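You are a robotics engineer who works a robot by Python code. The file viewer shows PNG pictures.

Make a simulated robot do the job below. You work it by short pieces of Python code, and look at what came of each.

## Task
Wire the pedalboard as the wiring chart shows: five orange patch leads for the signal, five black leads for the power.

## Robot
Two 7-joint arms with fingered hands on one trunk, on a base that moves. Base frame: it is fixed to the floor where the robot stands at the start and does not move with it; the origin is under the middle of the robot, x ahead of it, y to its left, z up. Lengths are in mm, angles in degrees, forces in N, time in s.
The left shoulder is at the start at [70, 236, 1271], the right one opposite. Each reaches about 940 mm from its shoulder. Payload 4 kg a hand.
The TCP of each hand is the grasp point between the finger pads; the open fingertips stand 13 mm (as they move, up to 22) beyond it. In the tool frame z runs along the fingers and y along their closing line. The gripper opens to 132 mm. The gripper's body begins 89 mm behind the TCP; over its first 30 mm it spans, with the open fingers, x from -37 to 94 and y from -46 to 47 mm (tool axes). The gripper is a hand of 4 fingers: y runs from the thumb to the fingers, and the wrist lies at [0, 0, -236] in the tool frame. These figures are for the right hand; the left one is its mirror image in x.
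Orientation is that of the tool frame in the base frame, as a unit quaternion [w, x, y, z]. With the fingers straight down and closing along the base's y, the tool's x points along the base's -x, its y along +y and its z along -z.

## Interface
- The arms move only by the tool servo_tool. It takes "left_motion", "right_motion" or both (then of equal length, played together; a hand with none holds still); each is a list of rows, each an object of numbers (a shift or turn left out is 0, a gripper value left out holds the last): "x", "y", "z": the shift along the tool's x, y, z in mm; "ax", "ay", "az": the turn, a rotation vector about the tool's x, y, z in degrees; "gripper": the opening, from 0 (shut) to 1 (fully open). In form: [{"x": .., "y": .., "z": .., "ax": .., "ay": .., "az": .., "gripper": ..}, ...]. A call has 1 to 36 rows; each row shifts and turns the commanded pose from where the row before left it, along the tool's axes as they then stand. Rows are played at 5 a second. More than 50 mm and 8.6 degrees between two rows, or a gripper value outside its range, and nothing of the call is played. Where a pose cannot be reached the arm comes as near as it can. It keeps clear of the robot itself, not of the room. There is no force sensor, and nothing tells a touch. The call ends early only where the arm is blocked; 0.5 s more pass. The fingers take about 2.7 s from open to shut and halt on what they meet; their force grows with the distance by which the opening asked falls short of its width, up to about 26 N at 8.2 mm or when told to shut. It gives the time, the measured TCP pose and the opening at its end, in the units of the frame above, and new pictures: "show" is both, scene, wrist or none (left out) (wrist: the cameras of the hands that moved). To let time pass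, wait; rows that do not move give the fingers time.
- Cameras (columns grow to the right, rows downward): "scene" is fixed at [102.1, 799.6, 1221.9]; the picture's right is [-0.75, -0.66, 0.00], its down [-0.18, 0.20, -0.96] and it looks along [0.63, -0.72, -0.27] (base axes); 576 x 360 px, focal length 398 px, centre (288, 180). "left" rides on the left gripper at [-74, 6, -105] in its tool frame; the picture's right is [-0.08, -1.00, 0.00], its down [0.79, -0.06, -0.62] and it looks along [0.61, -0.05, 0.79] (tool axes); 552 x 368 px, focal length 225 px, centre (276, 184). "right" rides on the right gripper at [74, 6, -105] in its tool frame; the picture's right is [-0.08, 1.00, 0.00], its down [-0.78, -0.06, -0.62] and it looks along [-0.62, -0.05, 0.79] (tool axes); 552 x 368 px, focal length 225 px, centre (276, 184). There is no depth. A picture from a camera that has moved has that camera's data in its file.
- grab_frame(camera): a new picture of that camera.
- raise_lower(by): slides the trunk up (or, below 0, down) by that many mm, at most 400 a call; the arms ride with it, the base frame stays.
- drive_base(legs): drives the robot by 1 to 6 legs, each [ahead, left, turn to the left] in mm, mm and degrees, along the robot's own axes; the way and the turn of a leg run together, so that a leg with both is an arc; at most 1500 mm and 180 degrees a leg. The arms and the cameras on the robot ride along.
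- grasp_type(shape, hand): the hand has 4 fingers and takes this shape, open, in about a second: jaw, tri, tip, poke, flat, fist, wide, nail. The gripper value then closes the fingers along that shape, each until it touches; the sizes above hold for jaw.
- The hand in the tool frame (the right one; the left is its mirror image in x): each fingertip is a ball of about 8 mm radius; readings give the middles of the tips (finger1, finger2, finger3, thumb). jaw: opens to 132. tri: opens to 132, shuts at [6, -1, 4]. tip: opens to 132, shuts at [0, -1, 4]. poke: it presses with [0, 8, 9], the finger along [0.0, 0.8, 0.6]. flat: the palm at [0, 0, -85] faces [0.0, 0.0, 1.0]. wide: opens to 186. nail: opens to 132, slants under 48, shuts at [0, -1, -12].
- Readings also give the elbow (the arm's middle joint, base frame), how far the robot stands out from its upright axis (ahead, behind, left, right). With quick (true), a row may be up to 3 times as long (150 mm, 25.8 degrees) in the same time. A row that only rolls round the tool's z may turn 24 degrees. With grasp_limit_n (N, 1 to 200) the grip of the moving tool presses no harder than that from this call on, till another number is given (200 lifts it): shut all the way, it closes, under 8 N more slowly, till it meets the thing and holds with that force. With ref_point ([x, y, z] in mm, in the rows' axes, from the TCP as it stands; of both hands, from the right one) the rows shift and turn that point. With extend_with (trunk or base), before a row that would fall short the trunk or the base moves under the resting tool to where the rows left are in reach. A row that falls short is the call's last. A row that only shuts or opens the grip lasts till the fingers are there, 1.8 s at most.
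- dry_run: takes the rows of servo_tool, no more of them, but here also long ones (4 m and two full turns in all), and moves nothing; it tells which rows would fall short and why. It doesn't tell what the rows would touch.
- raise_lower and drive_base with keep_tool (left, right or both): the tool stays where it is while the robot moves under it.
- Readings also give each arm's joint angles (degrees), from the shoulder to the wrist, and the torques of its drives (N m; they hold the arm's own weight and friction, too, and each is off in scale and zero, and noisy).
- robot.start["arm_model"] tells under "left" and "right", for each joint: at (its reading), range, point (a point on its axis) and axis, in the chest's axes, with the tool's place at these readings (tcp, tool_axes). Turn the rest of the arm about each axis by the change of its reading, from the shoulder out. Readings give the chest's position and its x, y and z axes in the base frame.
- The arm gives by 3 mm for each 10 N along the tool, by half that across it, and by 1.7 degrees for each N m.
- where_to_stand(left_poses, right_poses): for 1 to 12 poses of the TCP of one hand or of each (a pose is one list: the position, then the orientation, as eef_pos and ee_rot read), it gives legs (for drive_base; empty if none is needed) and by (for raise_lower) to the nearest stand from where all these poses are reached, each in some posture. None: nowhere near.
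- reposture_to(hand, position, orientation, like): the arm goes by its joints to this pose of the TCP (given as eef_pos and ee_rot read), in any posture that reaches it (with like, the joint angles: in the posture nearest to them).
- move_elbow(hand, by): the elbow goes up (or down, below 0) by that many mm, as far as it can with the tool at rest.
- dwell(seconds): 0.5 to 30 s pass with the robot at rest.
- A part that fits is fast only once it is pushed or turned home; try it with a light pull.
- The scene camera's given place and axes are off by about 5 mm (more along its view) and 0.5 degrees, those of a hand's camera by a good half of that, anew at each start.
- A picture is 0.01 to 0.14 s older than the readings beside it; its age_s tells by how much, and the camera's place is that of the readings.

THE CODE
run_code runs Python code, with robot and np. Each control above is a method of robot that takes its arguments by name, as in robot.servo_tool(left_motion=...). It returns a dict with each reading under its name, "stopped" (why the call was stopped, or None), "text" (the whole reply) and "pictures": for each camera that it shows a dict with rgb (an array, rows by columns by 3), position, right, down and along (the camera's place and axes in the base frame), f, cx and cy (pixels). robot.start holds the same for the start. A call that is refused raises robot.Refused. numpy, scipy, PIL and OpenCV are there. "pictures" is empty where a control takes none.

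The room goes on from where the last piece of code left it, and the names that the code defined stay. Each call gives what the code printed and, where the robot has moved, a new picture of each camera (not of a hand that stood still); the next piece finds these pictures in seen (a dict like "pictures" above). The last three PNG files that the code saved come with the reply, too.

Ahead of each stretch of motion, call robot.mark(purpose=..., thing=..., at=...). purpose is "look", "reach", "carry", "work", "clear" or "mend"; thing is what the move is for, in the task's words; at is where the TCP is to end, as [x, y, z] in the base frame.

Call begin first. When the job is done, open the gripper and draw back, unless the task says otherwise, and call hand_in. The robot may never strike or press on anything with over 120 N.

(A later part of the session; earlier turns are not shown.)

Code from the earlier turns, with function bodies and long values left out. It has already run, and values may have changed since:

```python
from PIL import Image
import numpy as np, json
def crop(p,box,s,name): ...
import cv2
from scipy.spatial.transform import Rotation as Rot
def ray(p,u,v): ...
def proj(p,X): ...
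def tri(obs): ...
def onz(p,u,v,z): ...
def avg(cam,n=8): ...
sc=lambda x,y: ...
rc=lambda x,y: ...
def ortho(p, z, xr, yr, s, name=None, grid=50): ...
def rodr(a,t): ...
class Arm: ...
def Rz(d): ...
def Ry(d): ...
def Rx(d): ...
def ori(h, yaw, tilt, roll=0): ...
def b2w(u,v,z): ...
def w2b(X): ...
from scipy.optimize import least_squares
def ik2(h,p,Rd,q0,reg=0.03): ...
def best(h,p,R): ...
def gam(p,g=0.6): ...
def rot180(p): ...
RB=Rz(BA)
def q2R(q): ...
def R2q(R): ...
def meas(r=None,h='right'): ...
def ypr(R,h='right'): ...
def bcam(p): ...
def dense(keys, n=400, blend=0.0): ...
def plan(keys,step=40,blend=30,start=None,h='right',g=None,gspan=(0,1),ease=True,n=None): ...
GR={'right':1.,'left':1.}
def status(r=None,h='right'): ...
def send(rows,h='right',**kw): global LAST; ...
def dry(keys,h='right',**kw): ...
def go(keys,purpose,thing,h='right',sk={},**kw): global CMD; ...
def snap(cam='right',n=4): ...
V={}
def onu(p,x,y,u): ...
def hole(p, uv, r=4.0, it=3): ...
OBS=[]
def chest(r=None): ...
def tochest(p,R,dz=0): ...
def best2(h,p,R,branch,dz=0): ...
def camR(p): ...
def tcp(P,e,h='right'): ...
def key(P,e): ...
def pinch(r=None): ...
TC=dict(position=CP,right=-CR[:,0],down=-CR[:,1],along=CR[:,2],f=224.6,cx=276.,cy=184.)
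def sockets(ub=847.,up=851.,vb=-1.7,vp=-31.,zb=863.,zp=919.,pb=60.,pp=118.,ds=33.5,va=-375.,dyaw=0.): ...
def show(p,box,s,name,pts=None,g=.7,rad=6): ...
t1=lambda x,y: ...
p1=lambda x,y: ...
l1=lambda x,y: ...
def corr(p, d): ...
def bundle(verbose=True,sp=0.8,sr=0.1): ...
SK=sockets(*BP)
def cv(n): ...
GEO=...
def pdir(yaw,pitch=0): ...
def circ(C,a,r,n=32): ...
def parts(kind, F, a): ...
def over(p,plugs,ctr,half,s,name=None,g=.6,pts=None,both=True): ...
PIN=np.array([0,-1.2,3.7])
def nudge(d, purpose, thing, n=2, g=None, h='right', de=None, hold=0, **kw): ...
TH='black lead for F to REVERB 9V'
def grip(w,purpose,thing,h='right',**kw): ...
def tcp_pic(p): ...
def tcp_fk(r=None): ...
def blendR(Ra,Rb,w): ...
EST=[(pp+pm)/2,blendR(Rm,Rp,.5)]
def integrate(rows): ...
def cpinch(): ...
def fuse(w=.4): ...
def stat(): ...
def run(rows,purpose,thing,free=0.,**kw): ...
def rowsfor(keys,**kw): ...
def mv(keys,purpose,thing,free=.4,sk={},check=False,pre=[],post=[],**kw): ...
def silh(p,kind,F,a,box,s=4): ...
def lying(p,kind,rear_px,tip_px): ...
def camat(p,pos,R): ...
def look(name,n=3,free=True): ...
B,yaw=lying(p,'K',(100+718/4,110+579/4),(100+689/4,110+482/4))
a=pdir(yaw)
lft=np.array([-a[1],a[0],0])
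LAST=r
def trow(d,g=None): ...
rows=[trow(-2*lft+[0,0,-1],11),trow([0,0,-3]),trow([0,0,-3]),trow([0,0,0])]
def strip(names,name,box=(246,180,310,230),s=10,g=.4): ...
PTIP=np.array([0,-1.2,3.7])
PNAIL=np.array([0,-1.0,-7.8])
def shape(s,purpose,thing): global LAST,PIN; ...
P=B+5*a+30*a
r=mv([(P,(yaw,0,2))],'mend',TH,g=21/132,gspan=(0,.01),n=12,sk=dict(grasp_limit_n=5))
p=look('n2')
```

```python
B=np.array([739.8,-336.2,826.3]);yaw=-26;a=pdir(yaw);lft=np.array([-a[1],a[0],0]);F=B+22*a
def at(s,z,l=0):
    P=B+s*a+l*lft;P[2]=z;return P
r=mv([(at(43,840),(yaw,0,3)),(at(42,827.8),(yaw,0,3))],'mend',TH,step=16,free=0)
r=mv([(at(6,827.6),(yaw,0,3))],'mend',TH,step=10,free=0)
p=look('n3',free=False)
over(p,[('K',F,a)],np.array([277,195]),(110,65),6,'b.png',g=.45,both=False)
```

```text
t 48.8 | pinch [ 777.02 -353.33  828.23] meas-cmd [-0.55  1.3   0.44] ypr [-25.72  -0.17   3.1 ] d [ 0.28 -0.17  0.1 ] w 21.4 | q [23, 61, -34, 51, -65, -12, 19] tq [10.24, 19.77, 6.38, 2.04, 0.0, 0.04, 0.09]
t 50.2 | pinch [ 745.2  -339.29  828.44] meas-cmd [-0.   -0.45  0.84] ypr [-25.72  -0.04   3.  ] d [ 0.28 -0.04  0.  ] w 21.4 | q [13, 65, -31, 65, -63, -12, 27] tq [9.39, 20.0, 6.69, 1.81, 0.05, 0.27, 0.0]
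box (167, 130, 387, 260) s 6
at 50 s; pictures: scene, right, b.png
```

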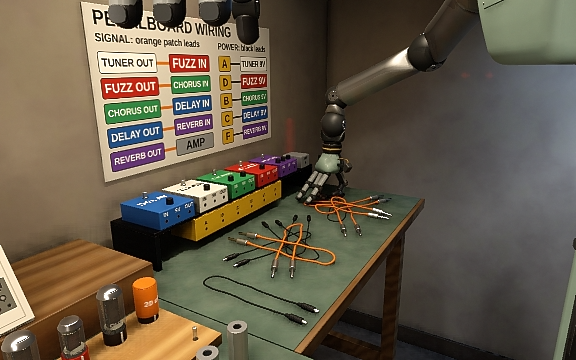

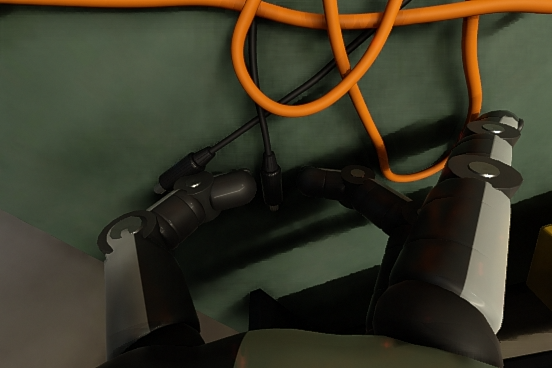

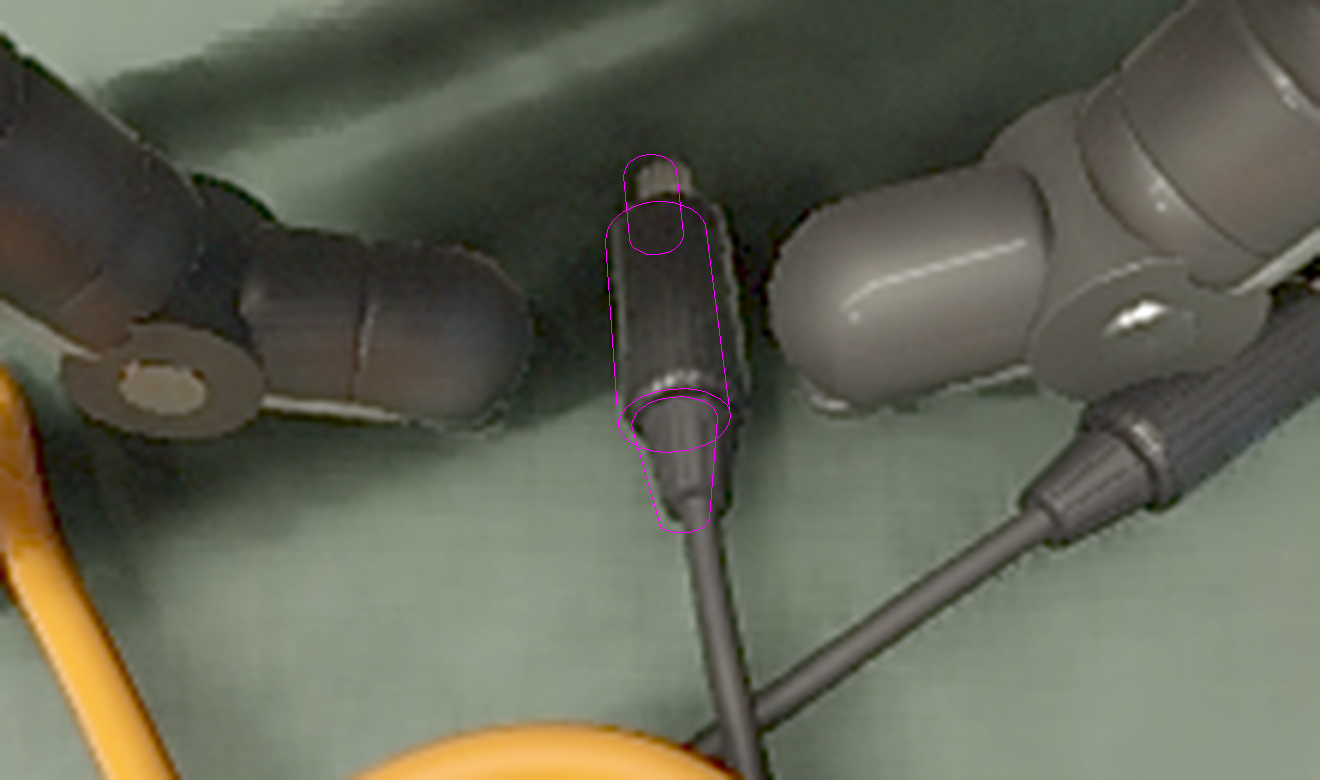

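```python
r=mv([(at(6,824.8,-1.5),(yaw,0,1.5))],'reach',TH,n=1,free=0,post=[dict(gripper=0.),dict(x=0.)],sk=dict(grasp_limit_n=5))
print(r['right_fingertips']);look('n4',free=False)
r=run([trow([0,0,6]),trow([0,0,8]),trow([0,0,8]),trow([0,0,8])],'carry',TH,free=.4)
print(r['right_fingertips']);look('n5')
strip(['n4','n5'],'a.png',box=(236,150,316,225),s=8.5,g=.45)
```

```text
t 52.1 | pinch [ 745.73 -337.66  826.65] meas-cmd [1.24 2.61 1.87] ypr [-25.83   0.05   2.32] d [0.17 0.05 0.82] w 5.6 | q [14, 65, -32, 64, -63, -13, 27] tq [6.98, 20.14, 5.28, 0.85, -0.36, -0.72, 0.03]
[[23.5, 96.7, -7.1], [-0.3, 9.2, -11.3], [-22.7, 92.8, -4.8], [0.9, -14.0, -13.4]]
t 53.5 | pinch [ 745.16 -340.6   854.07] meas-cmd [ 0.65 -0.43 -0.73] ypr [-25.81   0.26   1.54] d [0.19 0.26 0.04] w 5.5 | q [12, 68, -30, 69, -66, -13, 31] tq [9.94, 19.54, 7.52, 1.58, -0.11, 0.12, -0.01]
[[23.6, 81.6, 0.4], [-0.3, 9.2, -11.3], [-23.2, 83.1, 2.0], [0.9, -14.0, -13.4]]
at 53 s; pictures: scene, right, a.png
```

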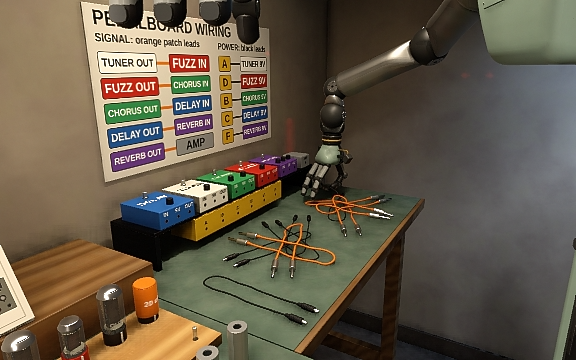

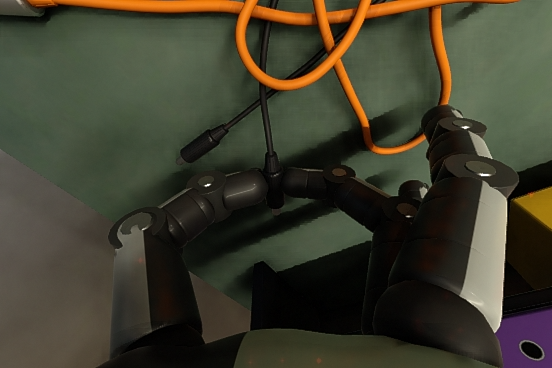

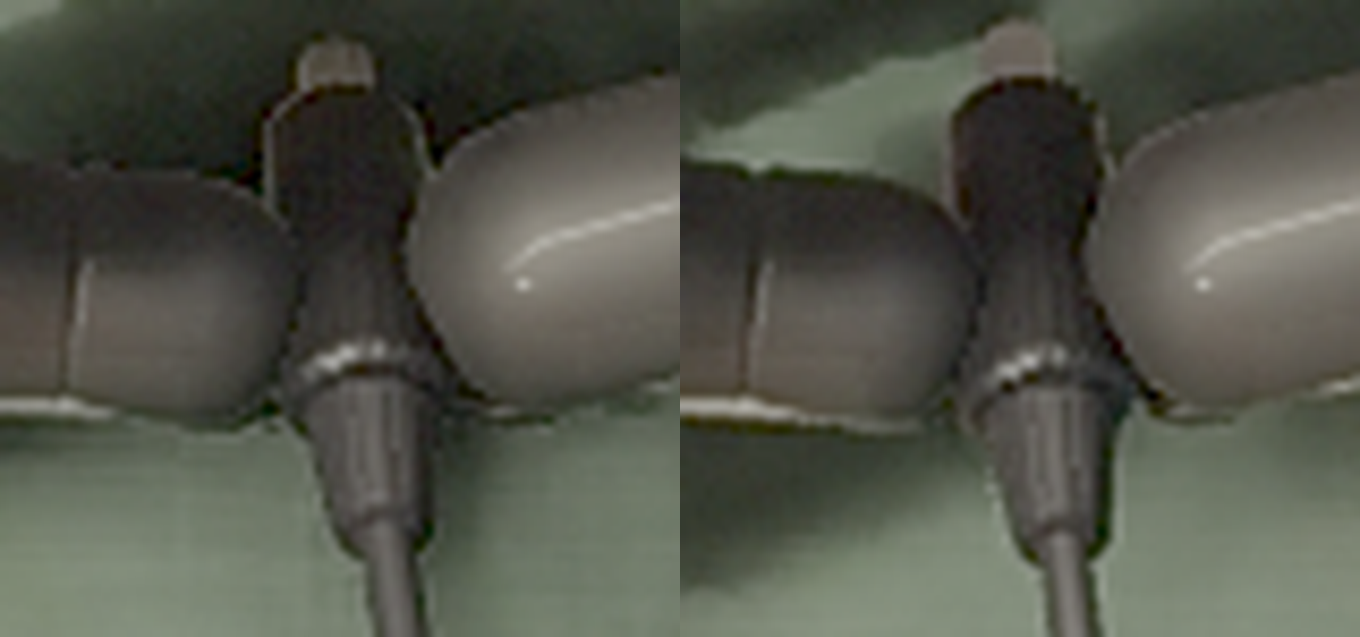

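```python
r=mv([((762,-322,895),(-18,0,12)),((790,-275,919),(-2,0,30)),((808,-265,921),(0,-1,32))],'carry',TH,check=True,step=18)
r=run([dict(gripper=0.),dict(x=0.)],'carry',TH,grasp_limit_n=12)
print(r['right_fingertips'])
p=look('r1',4)
show(p,(100,60,452,300),4,'a.png',SK,g=.6)
show(p,(236,130,316,225),10,'b.png',g=.5)
```

```text
t 57.1 | pinch [ 808.1  -265.41  921.1 ] meas-cmd [ 0.08 -0.43  0.08] ypr [-0.12 -1.2  31.83] d [-0.12 -0.2  -0.17] w 5.3 | q [45, 60, -50, 35, -81, 19, -14] tq [13.81, 14.9, 5.33, 0.95, -0.37, 0.59, 0.09]
t 58.1 | pinch [ 808.35 -265.16  921.  ] meas-cmd [ 0.3  -0.   -0.05] ypr [-0.12 -1.2  31.83] d [-0.07 -0.12 -0.1 ] w 4.2 | q [45, 60, -49, 35, -81, 19, -14] tq [13.05, 15.23, 5.12, 1.37, -0.39, 0.72, 0.05]
[[23.0, 79.5, 2.3], [-0.3, 9.2, -11.3], [-22.6, 78.4, 2.9], [0.0, -13.6, -13.2]]
at 58 s; pictures: scene, right, a.png, b.png
```

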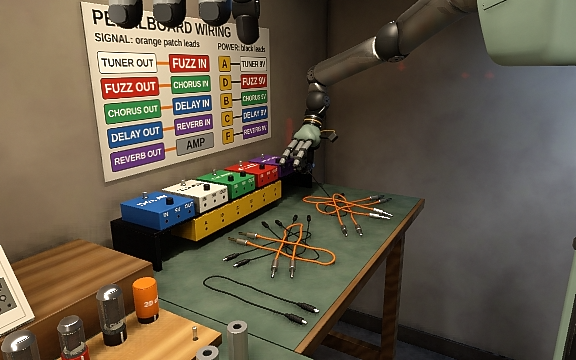

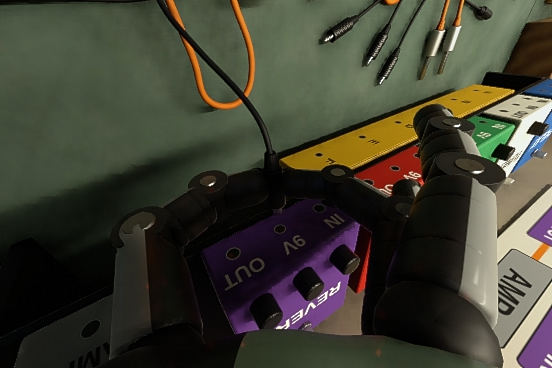

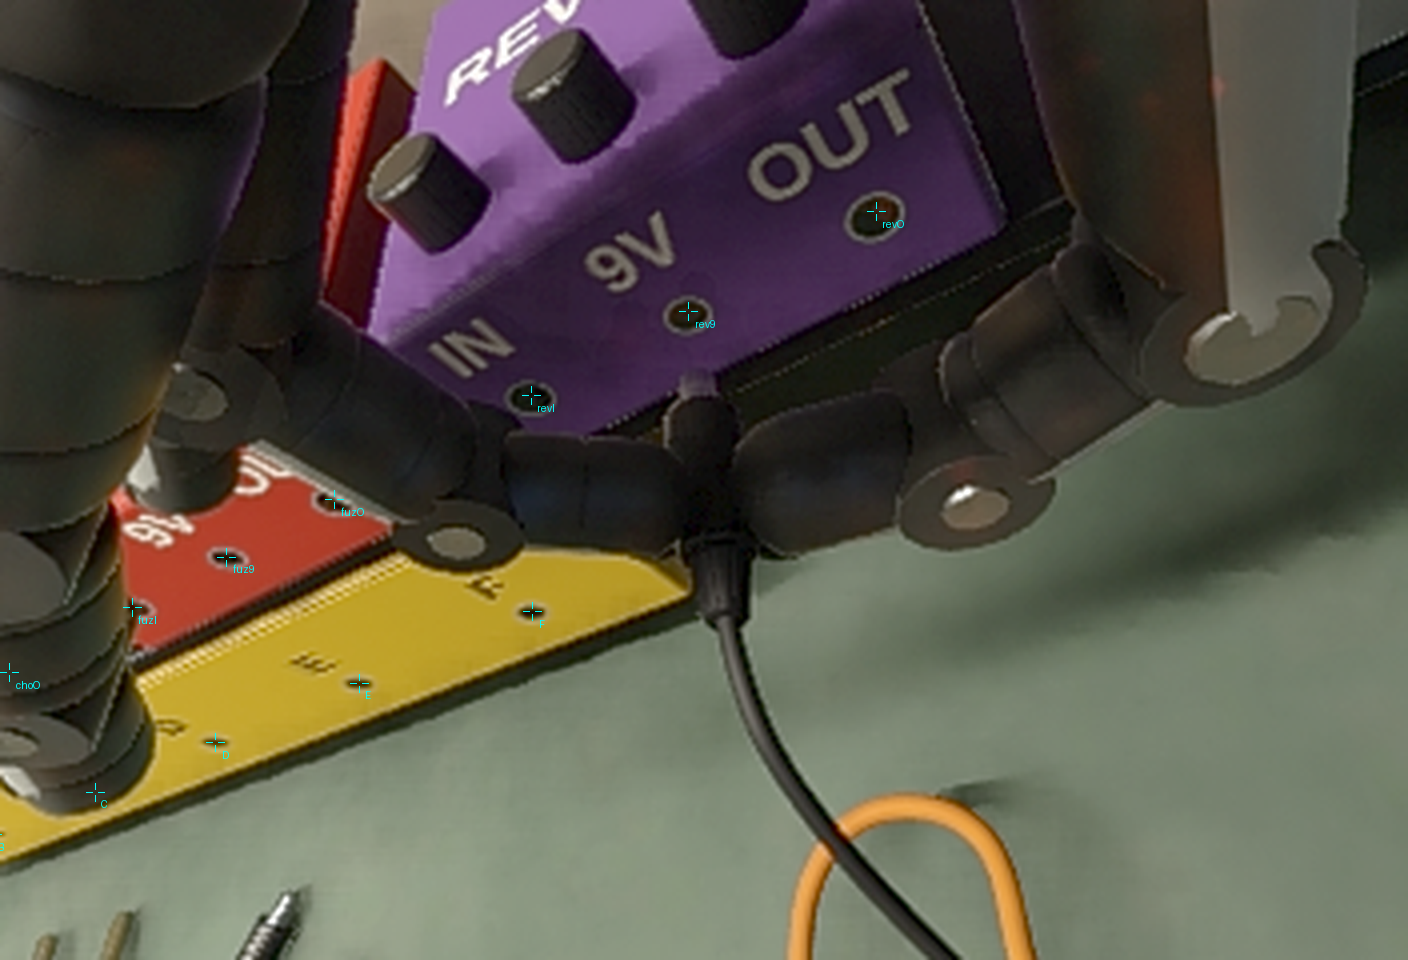

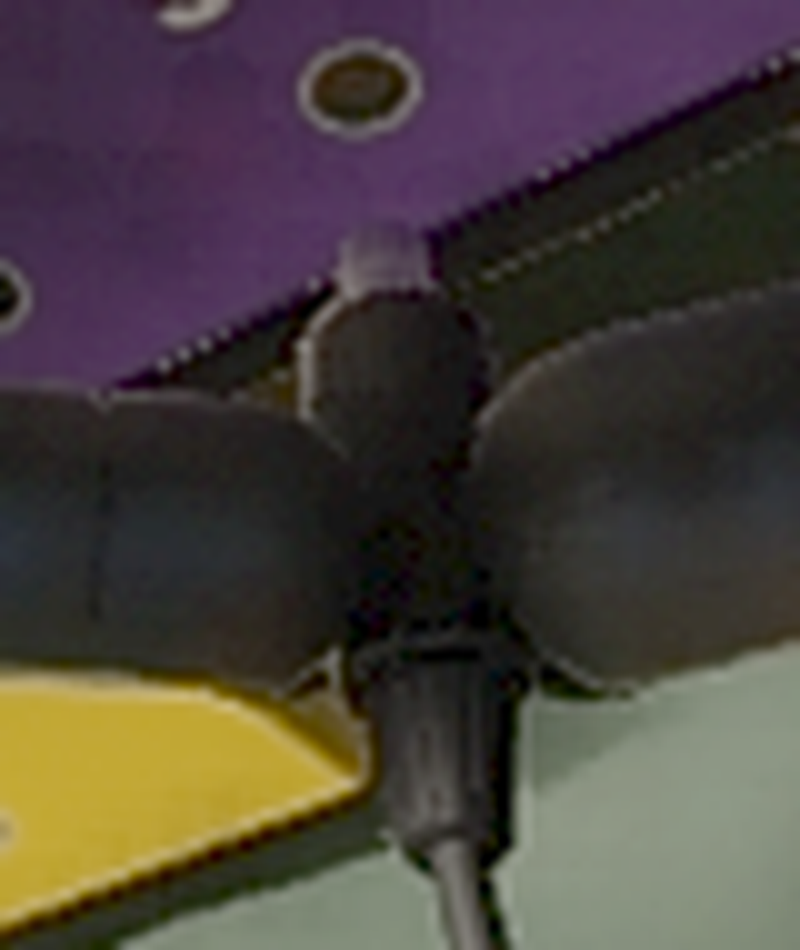

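```python
def facepatch(p,X,half=9,s=8):
    t=(np.arange(2*half*s)+.5)/s-half
    Vv,Zz=np.meshgrid(-t,-t);P=np.stack([np.full_like(Vv,X[0]),X[1]+Vv,X[2]+Zz],-1)
    uv=proj(p,P).astype(np.float32)-.5
    return cv2.remap(p['rgb'].astype(np.float32),uv[...,0],uv[...,1],cv2.INTER_CUBIC),t
def hole2(p,k,X=None,rng=3):
    X=SK[k] if X is None else X;s=8
    rh=3.3 if (len(k)==1 or k.endswith('9')) else 3.6
    im,t=facepatch(p,X,5+rng+1,s);g=im.min(2)*.6+im.max(2)*.4
    tt=(np.arange(11*s+1)-5.5*s)/s;rr=np.hypot(*np.meshgrid(tt,tt))
    disc=np.clip((rh-.1-rr)*2+.5,0,1)*np.clip((rr-1.2)*2,0,1);ring=np.exp(-((rr-rh-.55)/.45)**2)
    K=ring/ring.sum()-disc/disc.sum()
    c=cv2.filter2D(g,-1,K.astype(np.float32));m=np.abs(t)<=rng;c2=np.where(np.outer(m,m),c,-1e9)
    i,j=np.unravel_index(c2.argmax(),c.shape)
    di=.5*(c[i-1,j]-c[i+1,j])/(c[i-1,j]-2*c[i,j]+c[i+1,j]);dj=.5*(c[i,j-1]-c[i,j+1])/(c[i,j-1]-2*c[i,j]+c[i,j+1])
    Y=X+np.array([0,-(t[j]+dj/s),-(t[i]+di/s)])
    return proj(p,Y),Y-X,c[i,j]
def addobs(n,ks,rng=3):
    global OBS
    OBS=[o for o in OBS if o[0]!=n]
    for k in ks:
        uv,d,sc_=hole2(cv(n),k,rng=rng);OBS.append((n,k,uv));print(k,d[1:],round(float(sc_)),end=' | ')
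    print()
addobs('F1',['F','fuz9','fuzO','revO'])
addobs('r1',['revI','rev9','revO','fuz9','F','E','D'])
DC,BP,EV=bundle();SK=sockets(*BP);print(EV)
p=cv('n2');B_=np.array([739.8,-336.2,826.3]);a_=pdir(-26)
def apex(p,kind,F,a):
    # image points of: tip apex, front rim top, rear rim top, boot end top (extremes along the plug's image direction)
    G=GEO[kind];d=proj(p,F+a*5)-proj(p,F);d/=np.linalg.norm(d);out=[]
    C=F+a*(G['Lt']-G['rt']);z=(C-p['position'])@p['along'];out.append(proj(p,C)+d*G['rt']*p['f']/z)
    for C,r in ((F,G['r']),(F-a*G['L'],G['r']),(F-a*(G['L']+G['Lboot']),G['rb'][1])):
        c=proj(p,C);q=proj(p,circ(C,a,r,180));out.append(c+d*((q-c)@d).max())
    return np.array(out)
show(p,(256,218,306,302),11,'a.png',dict(zip('tfrb',apex(p,'K',B_+22*a_,a_))),g=.45)
show(cv('r1'),(254,143,304,225),11,'b.png',g=.4)
```

```text
F [-0.33  0.76] 64 | fuz9 [-0.65  0.38] 82 | fuzO [-0.43  0.35] 87 | revO [0.38 0.25] 57 | 
revI [ 0.61 -0.63] 24 | rev9 [ 0.63 -0.71] 24 | revO [ 0.62 -0.85] 34 | fuz9 [ 0.38 -0.46] 50 | F [ 0.58 -0.33] 51 | E [ 0.29 -0.21] 41 | D [ 0.07 -0.06] 34 | 
cam [ 0.38 -1.05  0.5  -0.04  0.02 -0.01] [0.46 0.57 1.04 0.17 0.12 0.1 ]
board [ 848.54  848.42   -2.77  -32.73  863.55  921.58   60.03  116.09   33.05 -371.15   -0.11] 
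   sd [1.2  1.13 1.01 0.89 0.92 0.85 0.24 0.43 0.15 0.93 0.15]
rms 0.20689238724980163
[827.18 826.29 827.43 827.   826.66 826.37 826.81 826.66 826.87 826.01]
{'F1': array([-0.33,  0.55, -0.46, -0.01,  0.  , -0.01]), 'look1': array([-0.04, -0.17,  0.51,  0.02, -0.01,  0.03]), 'pre1': array([ 0.1 , -0.1 ,  0.25,  0.01,  0.01, -0.  ]), 'r1': array([ 0.06, -0.44, -0.39, -0.01,  0.01, -0.04]), 'top1': array([-0.27,  0.11,  0.1 , -0.01, -0.03,  0.02])}
at 58 s; pictures: a.png, b.png
```

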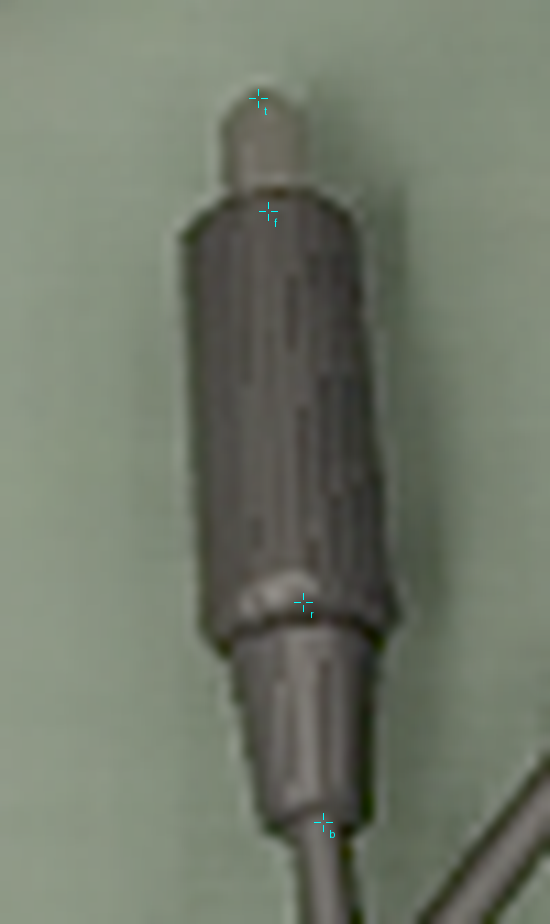

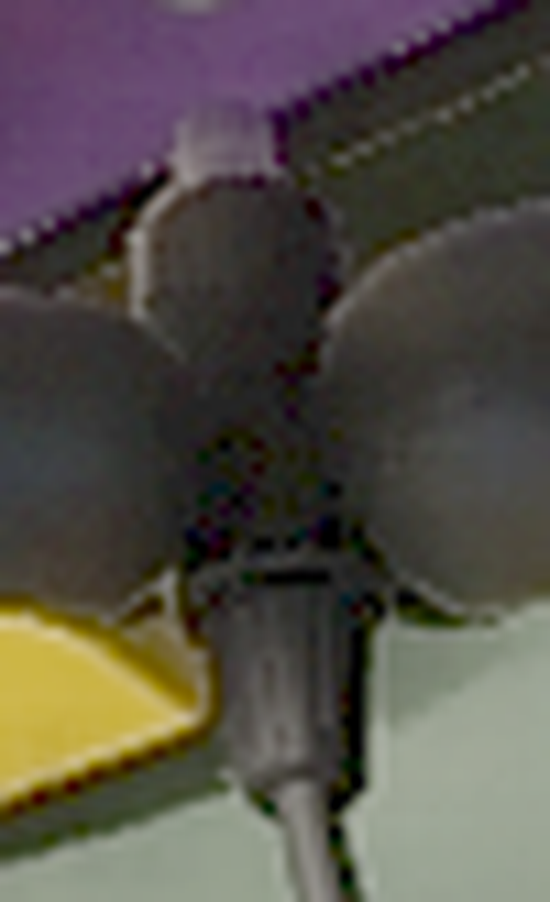

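```python
def apex(p,kind,F,a):
    # tip apex, front rim top, boot root top, boot end top
    G=GEO[kind];d=proj(p,F+a*5)-proj(p,F);d/=np.linalg.norm(d);out=[]
    C=F+a*(G['Lt']-G['rt']);z=(C-p['position'])@p['along'];out.append(proj(p,C)+d*G['rt']*p['f']/z)
    for C,r in ((F,G['r']),(F-a*G['L'],G['rb'][0]),(F-a*(G['L']+G['Lboot']),G['rb'][1])):
        c=proj(p,C);q=proj(p,circ(C,a,r,180));out.append(c+d*((q-c)@d).max())
    return np.array(out)
GEO['K'].update(rb=(3.8,2.6))
lm=np.array([(262,86),(270,190),(303,617),(318,805)])/11+(256,218)
p=cv('n2')
def f(x):
    GEO['K'].update(L=x[3],Lt=x[4],Lboot=x[5]);return (apex(p,'K',np.array([x[0],x[1],826.3]),pdir(x[2]))-lm).ravel()
s=least_squares(f,[760,-346,-26,22,9.5,10]);print(s.x,np.abs(s.fun).max());f(s.x)
def parts(kind,F,a):
    G=GEO[kind];F=np.asarray(F,float);B=F-a*G['L'];C=F+a*(G['Lt']-G['rt'])
    return [np.vstack([circ(F,a,G['rt'])]+[circ(C+a*G['rt']*np.sin(t),a,G['rt']*np.cos(t)+1e-3) for t in np.linspace(0,1.5,6)]),np.vstack([circ(F,a,G['r']),circ(B,a,G['r'])]),np.vstack([circ(B,a,G['rb'][0]),circ(B-a*G['Lboot'],a,G['rb'][1])])]
def inhand(kind,lm,tilt,z0,sz=.7,s0=6,ss=3,sp=10,sig=.35,pin=None):
    # plug pose in the tool frame. x: [s (pinch ahead of rear), side, drop below the pinch, pitch, yaw]
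    tc=corr(TC,DC);Rt=ori('right',0,tilt).T;pin=PIN if pin is None else pin;G=GEO[kind]
    use=[i for i,q in enumerate(lm) if q is not None];L=np.array([lm[i] for i in use],float)
    def pose(x):
        a=pdir(x[4],x[3]);up=pdir(x[4],x[3]+90)
        return pin+Rt@(a*(G['L']-x[0])+np.array([0,x[1],0])-up*x[2]),Rt@a
    def f(x):
        F,a=pose(x);return np.r_[((apex(tc,kind,F,a)[use]-L)/sig).ravel(),(x[0]-s0)/ss,(x[2]-z0)/sz,x[3]/sp,x[4]/4]
    s=least_squares(f,[s0,0,z0,0,0]);F,a=pose(s.x)
    print('s,side,drop,pitch,yaw',s.x,'sd',np.sqrt(np.diag(np.linalg.inv(s.jac.T@s.jac))),'res',(s.fun[:2*len(use)]*sig).round(1))
    return F,a
for n,l in [('n4',[(335,35),(345,85),(358,375),(390,518)]),('n5',[(335,18),(344,78),(358,380),(383,530)])]:
    inhand('K',list(np.array(l)/8.5+(236,150)),0,0.3)
Ft,at_=inhand('K',list(np.array([(225,100),(235,178),(290,577),(295,775)])/11+(254,143)),0,0.5)
print(Ft,at_)
def toolview(n):
    q=corr(TC,DC);q['rgb']=V[n]['rgb'];return q
over(toolview('r1'),[('K',Ft,at_)],np.array([278,184]),(30,42),10,'a.png',g=.4)
```

```text
[ 760.68 -346.59  -26.69   23.7     9.02    8.9 ] 0.019719009382242803
s,side,drop,pitch,yaw [ 7.   -0.52  0.14 -0.72 -0.45] sd [0.55 0.11 0.67 0.68 0.33] res [ 0.1 -0.1 -0.5  0.   1.3  0.4 -0.9 -0.4]
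s,side,drop,pitch,yaw [ 6.94 -0.33  0.12  3.07 -0.84] sd [0.48 0.11 0.67 0.72 0.33] res [ 0.1  0.  -0.4 -0.2  0.9  0.6 -0.6 -0.5]
s,side,drop,pitch,yaw [ 7.19 -0.44  0.23  4.51  0.61] sd [0.46 0.11 0.67 0.75 0.33] res [ 0.2 -0.1  0.1  0.  -0.8  0.7  0.6 -0.6]
[-16.48  -1.27  -8.87] [-1.    0.01 -0.08]
box (248, 142, 308, 226) s 10
at 58 s; pictures: a.png
```

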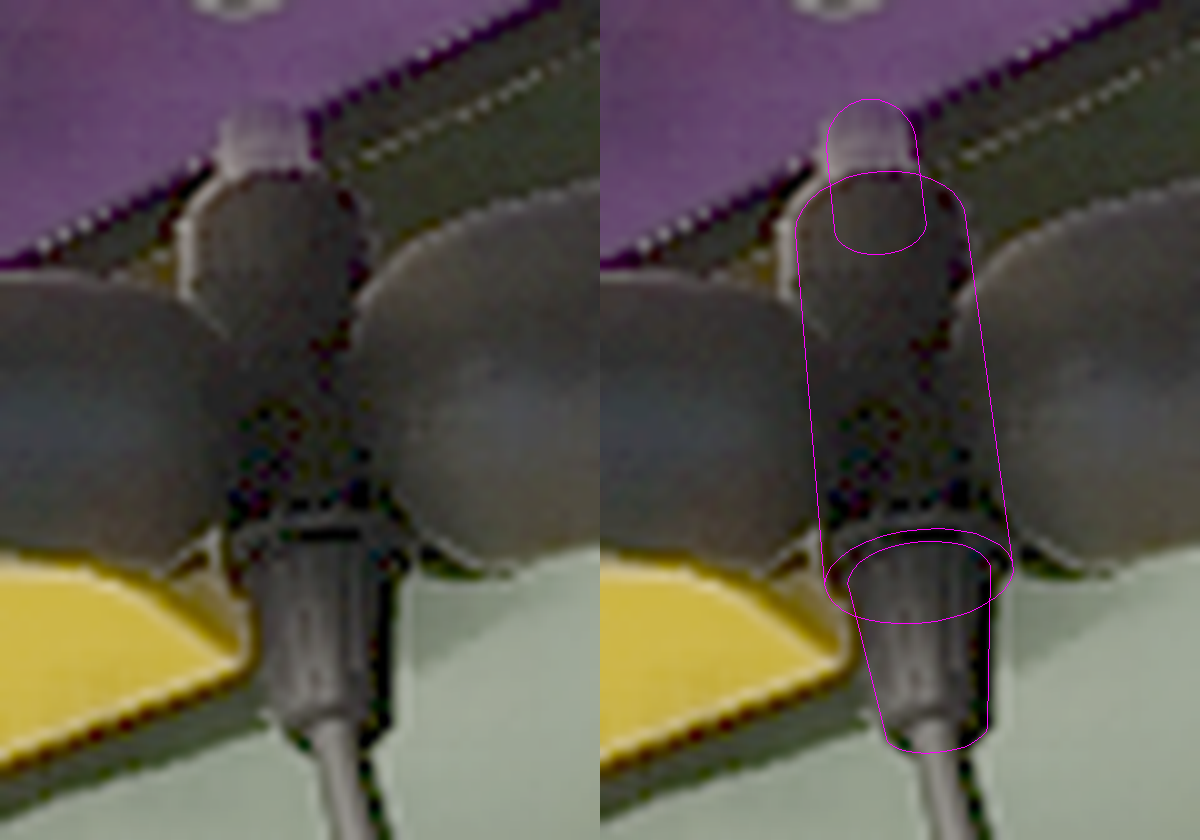

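```python
def truepose(n):
    # TCP pose at picture n, from the sockets seen in it
    obs=[(k,uv) for m,k,uv in OBS if m==n];p=V[n];pos0,R0_=p['tcp'],p['R']
    def cam(x):return corr(camat(p,pos0+x[:3],Rot.from_rotvec(np.radians(x[3:])).as_matrix()@R0_),DC)
    def f(x):
        c=cam(x);return np.concatenate([(proj(c,SK[k])-uv)/.3 for k,uv in obs]+[x[:3]/.9,x[3:]/.12])
    s=least_squares(f,np.zeros(6),loss='soft_l1');x=s.x
    print('pose fix',x[:3],x[3:],'res',np.abs(s.fun[:-6]).max().round(1) if obs else None)
    return pos0+x[:3],Rot.from_rotvec(np.radians(x[3:])).as_matrix()@R0_
def adopt(n):
    # make the commanded-pose estimate agree with the board
    pos,R=truepose(n);print('true-cmd',pos-EST[0]);EST[0]=pos;EST[1]=R
def level(at_t,roll,yaw=0,pitch=0):
    # hand angles that make the held plug point along (yaw,pitch)
    f=lambda x:ori('right',x[0],x[1],roll)@at_t-pdir(yaw,pitch)
    x=least_squares(f,[0,10]).x;return (x[0],x[1],roll)
def aim(kind,k,Ft,at_t,e,gap,off=(0,0)):
    R=ori('right',*e);G=GEO[kind];C=Ft+at_t*(G['Lt']-G['rt'])
    want=SK[k]+np.array([-gap-G['rt'],off[0],off[1]])
    return want-R@C+R@PIN
def tipnow(kind,k,Ft,at_t,pose=None):
    p,R=pose or EST;G=GEO[kind];C=p+R@(Ft+at_t*(G['Lt']-G['rt']));d=C-SK[k];d[0]+=G['rt'];return d
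adopt('r1');print('tip-socket',tipnow('K','rev9',Ft,at_))
e=level(at_,36);print(e)
r=mv([(aim('K','rev9',Ft,at_,e,2.0),e)],'carry',TH,n=3,check=True,free=0)
p=look('r2',4)
addobs('r2',['revI','revO','fuz9','F','E'])
adopt('r2');print('tip-socket',tipnow('K','rev9',Ft,at_),r['right_fingertips'])
over(toolview('r2'),[('K',Ft,at_)],np.array([278,180]),(30,42),10,'a.png',g=.4)
show(p,(100,60,452,300),3,'b.png',SK,g=.6)
```

```text
pose fix [ 0.11 -0.37  0.42] [-0.03  0.    0.03] res 0.3
true-cmd [ 0.12 -0.36  0.44]
tip-socket [-14.37  -1.36   0.77]
(np.float64(-0.7496104167993303), np.float64(-4.946049890541824), 36)
t 59.3 | pinch [ 819.28 -264.08  921.57] meas-cmd [-1.12  0.65 -0.42] ypr [-1.07 -5.09 36.24] d [-0.32 -0.15  0.24] w 4.2 | q [64, 53, -106, 25, -64, 62, -3] tq [15.46, 8.74, 3.6, -2.9, -0.33, 0.72, -0.05]
revI [-3.09 -0.37] 10 | revO [-0.76  0.99] 17 | fuz9 [-1.62  0.52] 52 | F [-1.56  0.93] 46 | E [-1.67  0.61] 34 | 
pose fix [-0.86  0.69  0.  ] [ 0.03 -0.03 -0.1 ] res 10.0
true-cmd [-0.97  0.95  0.08]
tip-socket [-2.71  1.17  0.45] [[22.9, 77.6, 4.3], [0.4, 7.3, -11.4], [-22.6, 77.4, 3.6], [0.0, -13.6, -13.2]]
box (248, 138, 308, 222) s 10
at 59 s; pictures: scene, right, a.png, b.png
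```

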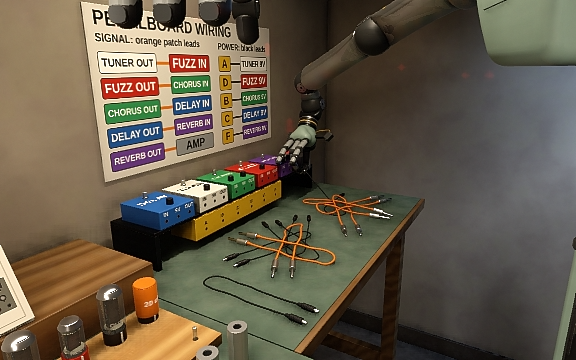

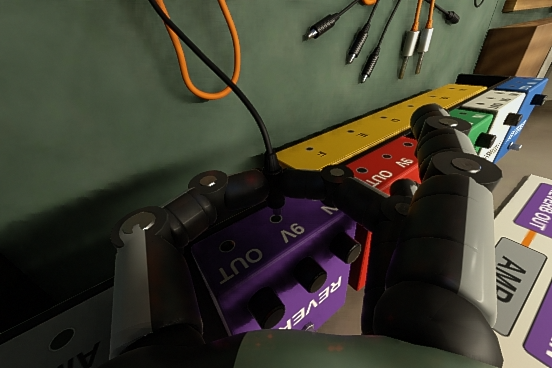

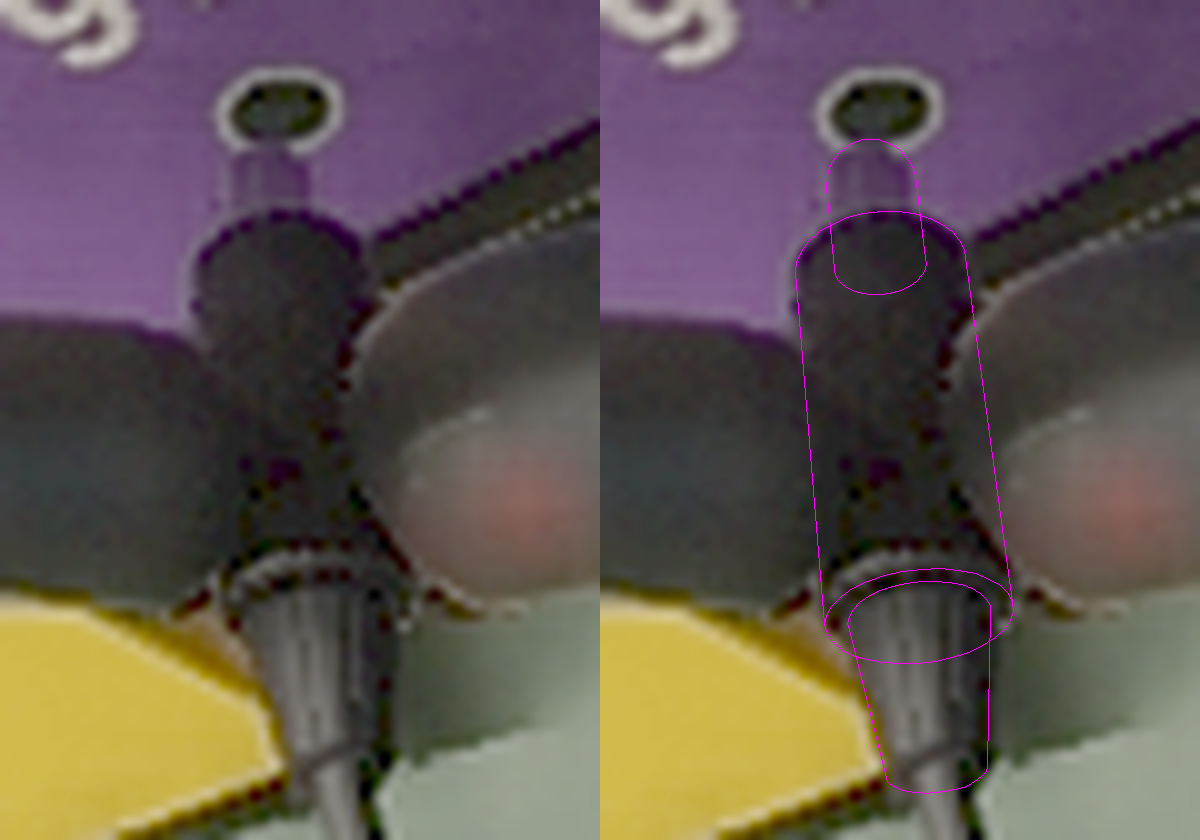

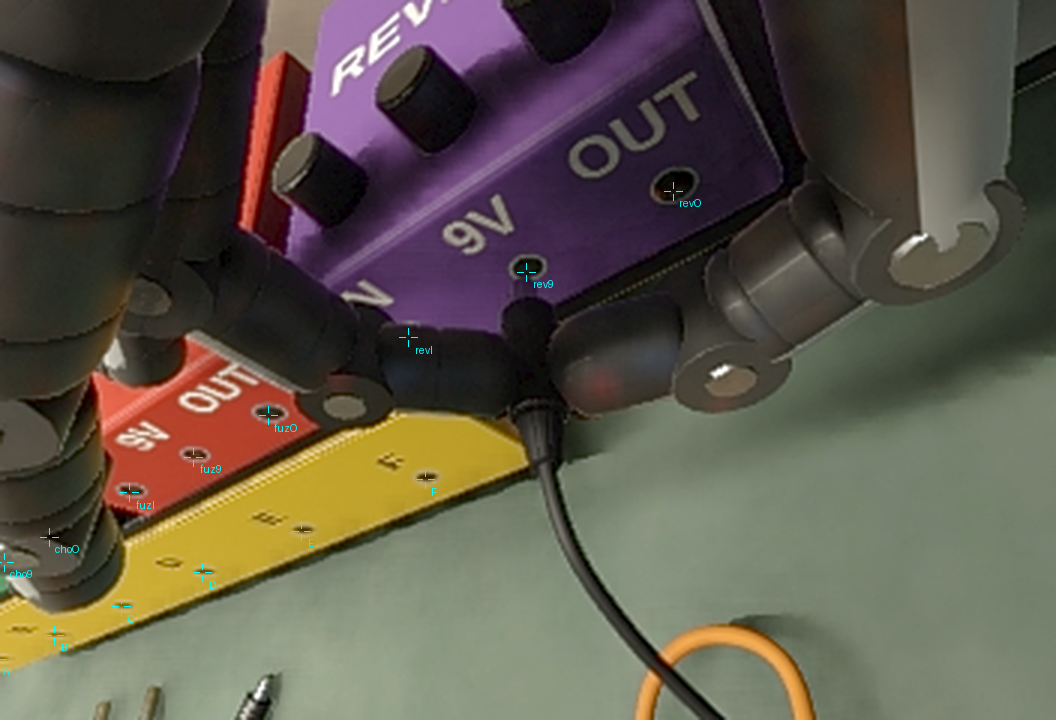

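```python
addobs('r2',['rev9','revO','fuzO','fuz9','F','E'])
adopt('r2');d=tipnow('K','rev9',Ft,at_);print('tip-socket',d)
rows=[trow([1,-d[1],-d[2]])]+[trow([(-d[0]-1+9+1)/5,0,0])]*5
r=run(rows,'work',TH)
print(r['right_fingertips'])
p=look('r3',3,free=False)
addobs('r3',['revO','fuzO','fuz9','F','E'])
tp=truepose('r3');print('true-cmd',tp[0]-EST[0],'tip-socket',tipnow('K','rev9',Ft,at_,tp))
over(toolview('r3'),[('K',Ft,at_)],np.array([278,180]),(30,42),10,'a.png',g=.4)
```

```text
rev9 [-0.88  0.81] 27 | revO [-0.76  0.99] 17 | fuzO [-1.34  0.48] 61 | fuz9 [-1.62  0.52] 52 | F [-1.56  0.93] 46 | E [-1.67  0.61] 34 | 
pose fix [-0.63  0.61 -0.19] [ 0.1  -0.   -0.04] res 0.5
true-cmd [ 0.23 -0.08 -0.19]
tip-socket [-2.47  1.11  0.24]
t 60.9 | pinch [ 831.03 -265.94  922.88] meas-cmd [-1.37 -1.31  0.83] ypr [-1.2  -5.15 36.13] d [-0.25 -0.12 -0.12] w 4.1 | q [65, 51, -114, 22, -57, 68, 3] tq [18.78, 7.06, 3.87, -4.63, 1.06, 0.94, 0.1]
[[22.9, 77.6, 4.3], [0.4, 7.3, -11.4], [-22.6, 77.4, 3.6], [0.0, -13.6, -13.2]]
revO [-0.81  0.56] 8 | fuzO [-1.45  0.57] 63 | fuz9 [-1.78  0.57] 47 | F [-1.48  0.79] 46 | E [-1.93  0.93] 32 | 
pose fix [-0.48  0.68 -0.04] [ 0.01 -0.    0.01] res 0.2
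true-cmd [-2.31 -0.06  0.31] tip-socket [ 7.69 -0.12  0.29]
box (248, 138, 308, 222) s 10
at 61 s; pictures: scene, right, a.png
```

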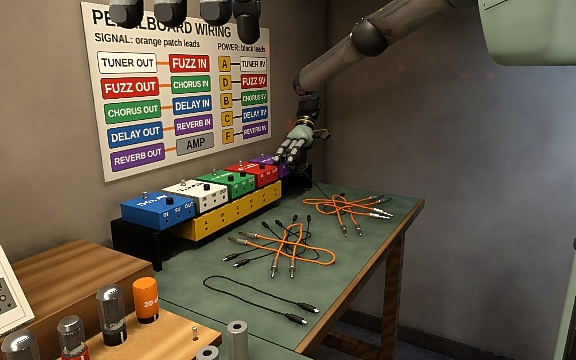

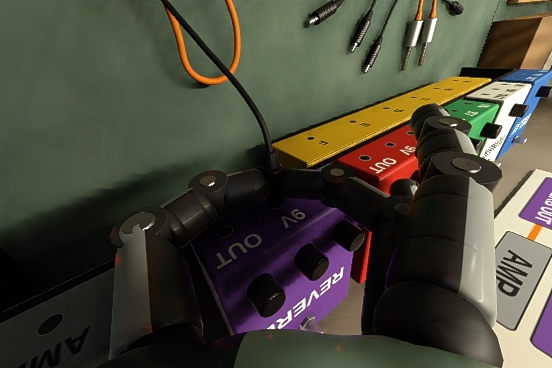

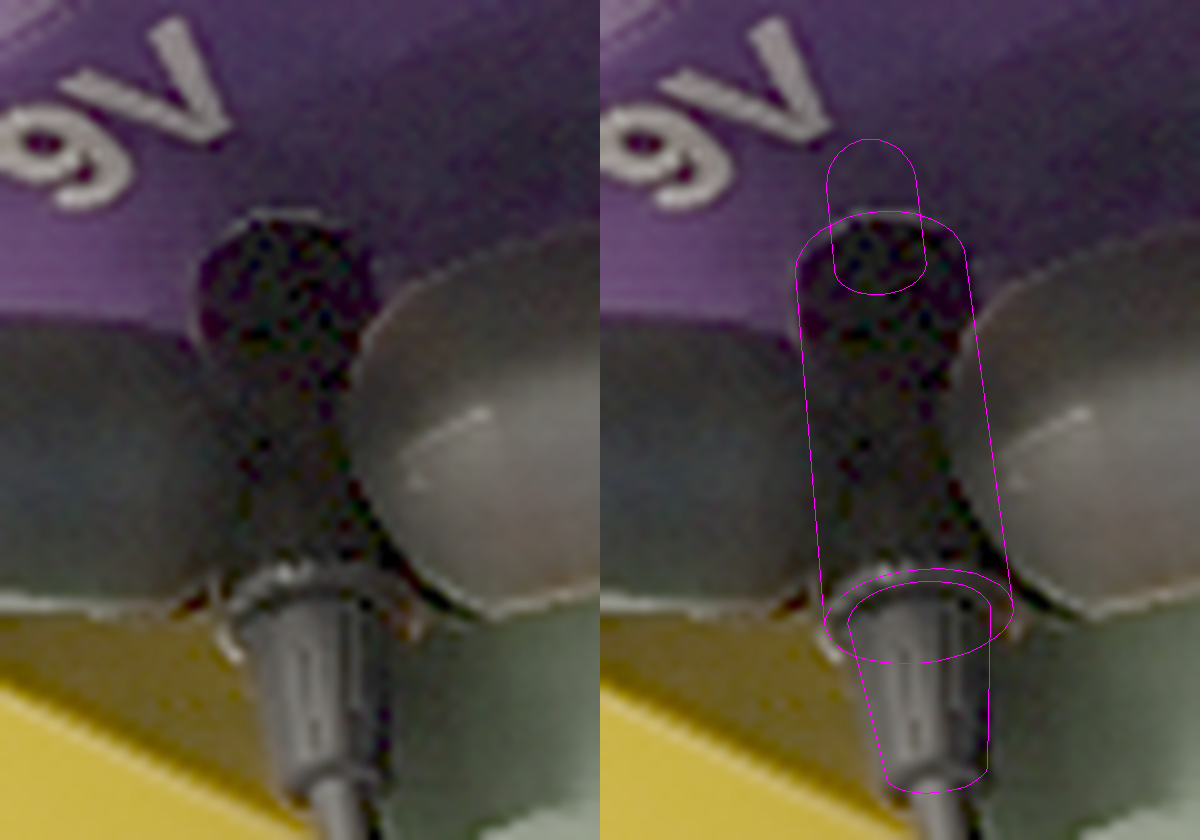

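```python
rows=[dict(gripper=0.),trow([1,0,0]),trow([1,0,0]),trow([1,0,0])]
r=run(rows,'work',TH,grasp_limit_n=22)
print(r['right_fingertips'])
p=look('r4',3,free=False)
addobs('r4',['revO','fuzO','fuz9','F','E'])
tp=truepose('r4');print('true-cmd',tp[0]-EST[0],'tip-socket',tipnow('K','rev9',Ft,at_,tp))
strip(['r3','r4'],'a.png',box=(248,138,308,222),s=10,g=.4)
```

```text
t 61.8 | pinch [ 832.64 -265.54  921.78] meas-cmd [-2.77 -0.91 -0.27] ypr [-1.06 -5.1  36.13] d [-0.12 -0.08 -0.12] w 2.0 | q [65, 50, -116, 21, -55, 70, 5] tq [19.43, 7.1, 3.76, -5.53, 1.35, 0.52, 0.1]
[[22.4, 77.4, 2.5], [0.4, 7.3, -11.4], [-22.6, 77.4, 3.6], [0.2, -12.2, -12.8]]
revO [-0.39 -0.08] 3 | fuzO [-0.05  0.02] 54 | fuz9 [-0.14  0.11] 43 | F [-0.03 -0.25] 45 | E [-0.15 -0.1 ] 35 | 
pose fix [ 0.21  0.43 -0.19] [-0.01 -0.    0.02] res 0.3
true-cmd [-2.4  -0.82 -0.19] tip-socket [10.6  -0.86 -0.22]
at 62 s; pictures: scene, a.png
```

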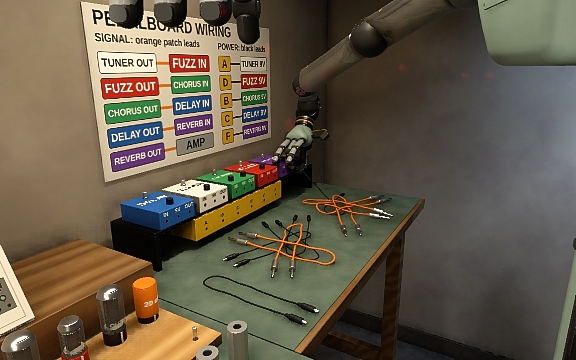

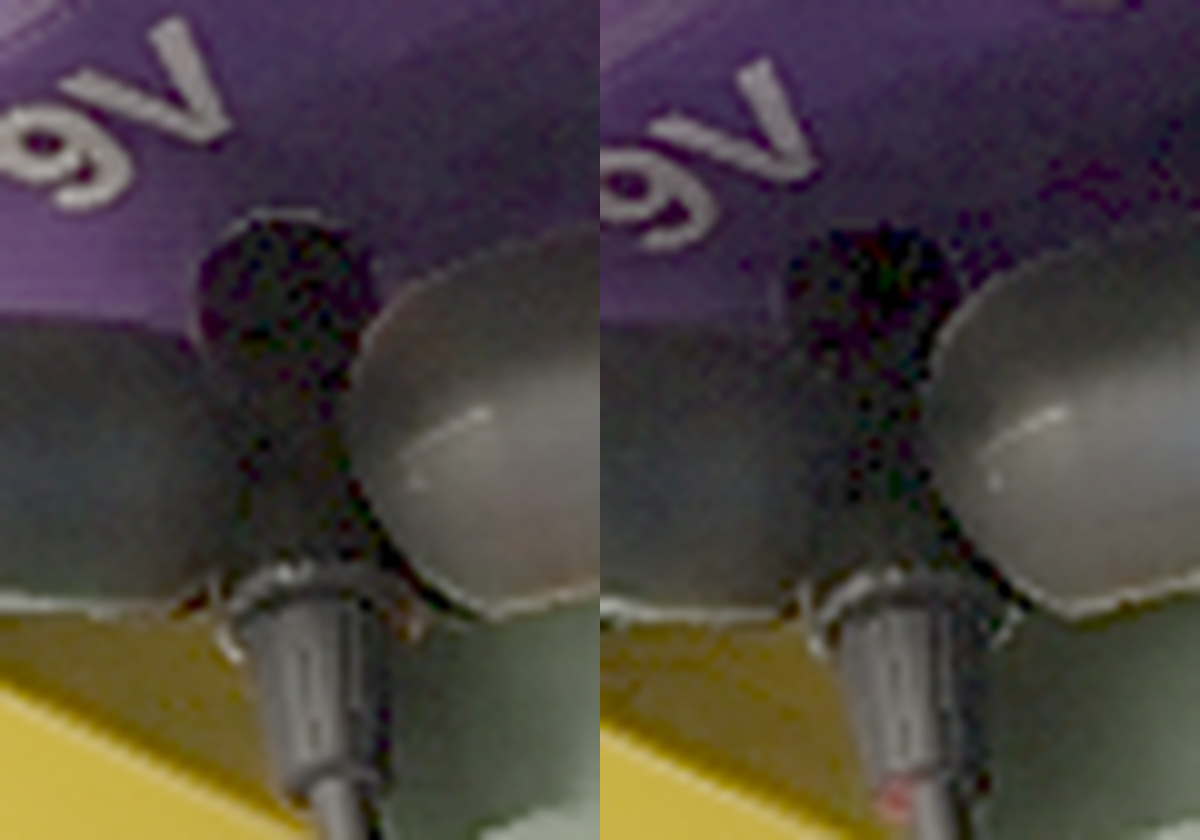

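```python
P0=cpinch();e0=tuple(ypr(EST[1]))
def opn(w,d=(0,0,0)):return [trow(d,w)]
r=run([trow([-2.5,0,0],19),dict(x=0.),dict(x=0.)],'clear',TH,grasp_limit_n=200)
P0=cpinch();up=-EST[1][:,2]
r=mv([(P0+18*up+[-10,0,0],e0),((790,-265,955),(0,42,4))],'reach',TH,step=30,g=.5,gspan=(.3,1),check=True)
shape('tip','reach',TH)
Pg=SK['rev9']+[-19,0,-.3]
r=mv([(Pg+[-16,0,16],(0,42,4))],'reach',TH,g=20/132,gspan=(0,.01),n=11)
p=look('r5',3)
print(r['right_fingertips'])
show(p,(100,60,452,300),4,'a.png',SK,g=.6)
```

```text
t 62.9 | pinch [ 833.65 -265.03  921.09] meas-cmd [ 0.75 -0.4  -0.97] ypr [-0.89 -4.93 36.13] d [ 0.06  0.1  -0.13] w 15.1 | q [65, 51, -115, 22, -56, 69, 4] tq [15.68, 8.19, 1.99, -3.69, -0.04, 0.75, 0.08]
t 66.8 | pinch [ 789.89 -264.51  954.59] meas-cmd [-0.1   0.55 -0.39] ypr [ 0.36 42.14  4.25] d [0.36 0.14 0.25] w 65.8 | q [13, 92, -65, 110, 3, -29, 18] tq [6.55, 19.48, 7.19, 0.79, 1.33, -0.02, 0.07]
t 72.6 | pinch [ 813.26 -264.76  937.29] meas-cmd [ 0.31  0.17 -0.  ] ypr [ 0.09 42.31  3.85] d [ 0.09  0.31 -0.15] w 20.7 | q [14, 89, -64, 106, 0, -28, 18] tq [7.26, 18.28, 7.13, 0.99, 1.29, -0.09, 0.13]
[[22.9, 102.0, -11.8], [0.1, 17.7, 5.6], [-22.6, 102.7, -13.0], [0.8, -20.0, 2.9]]
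at 73 s; pictures: scene, right, a.png
```

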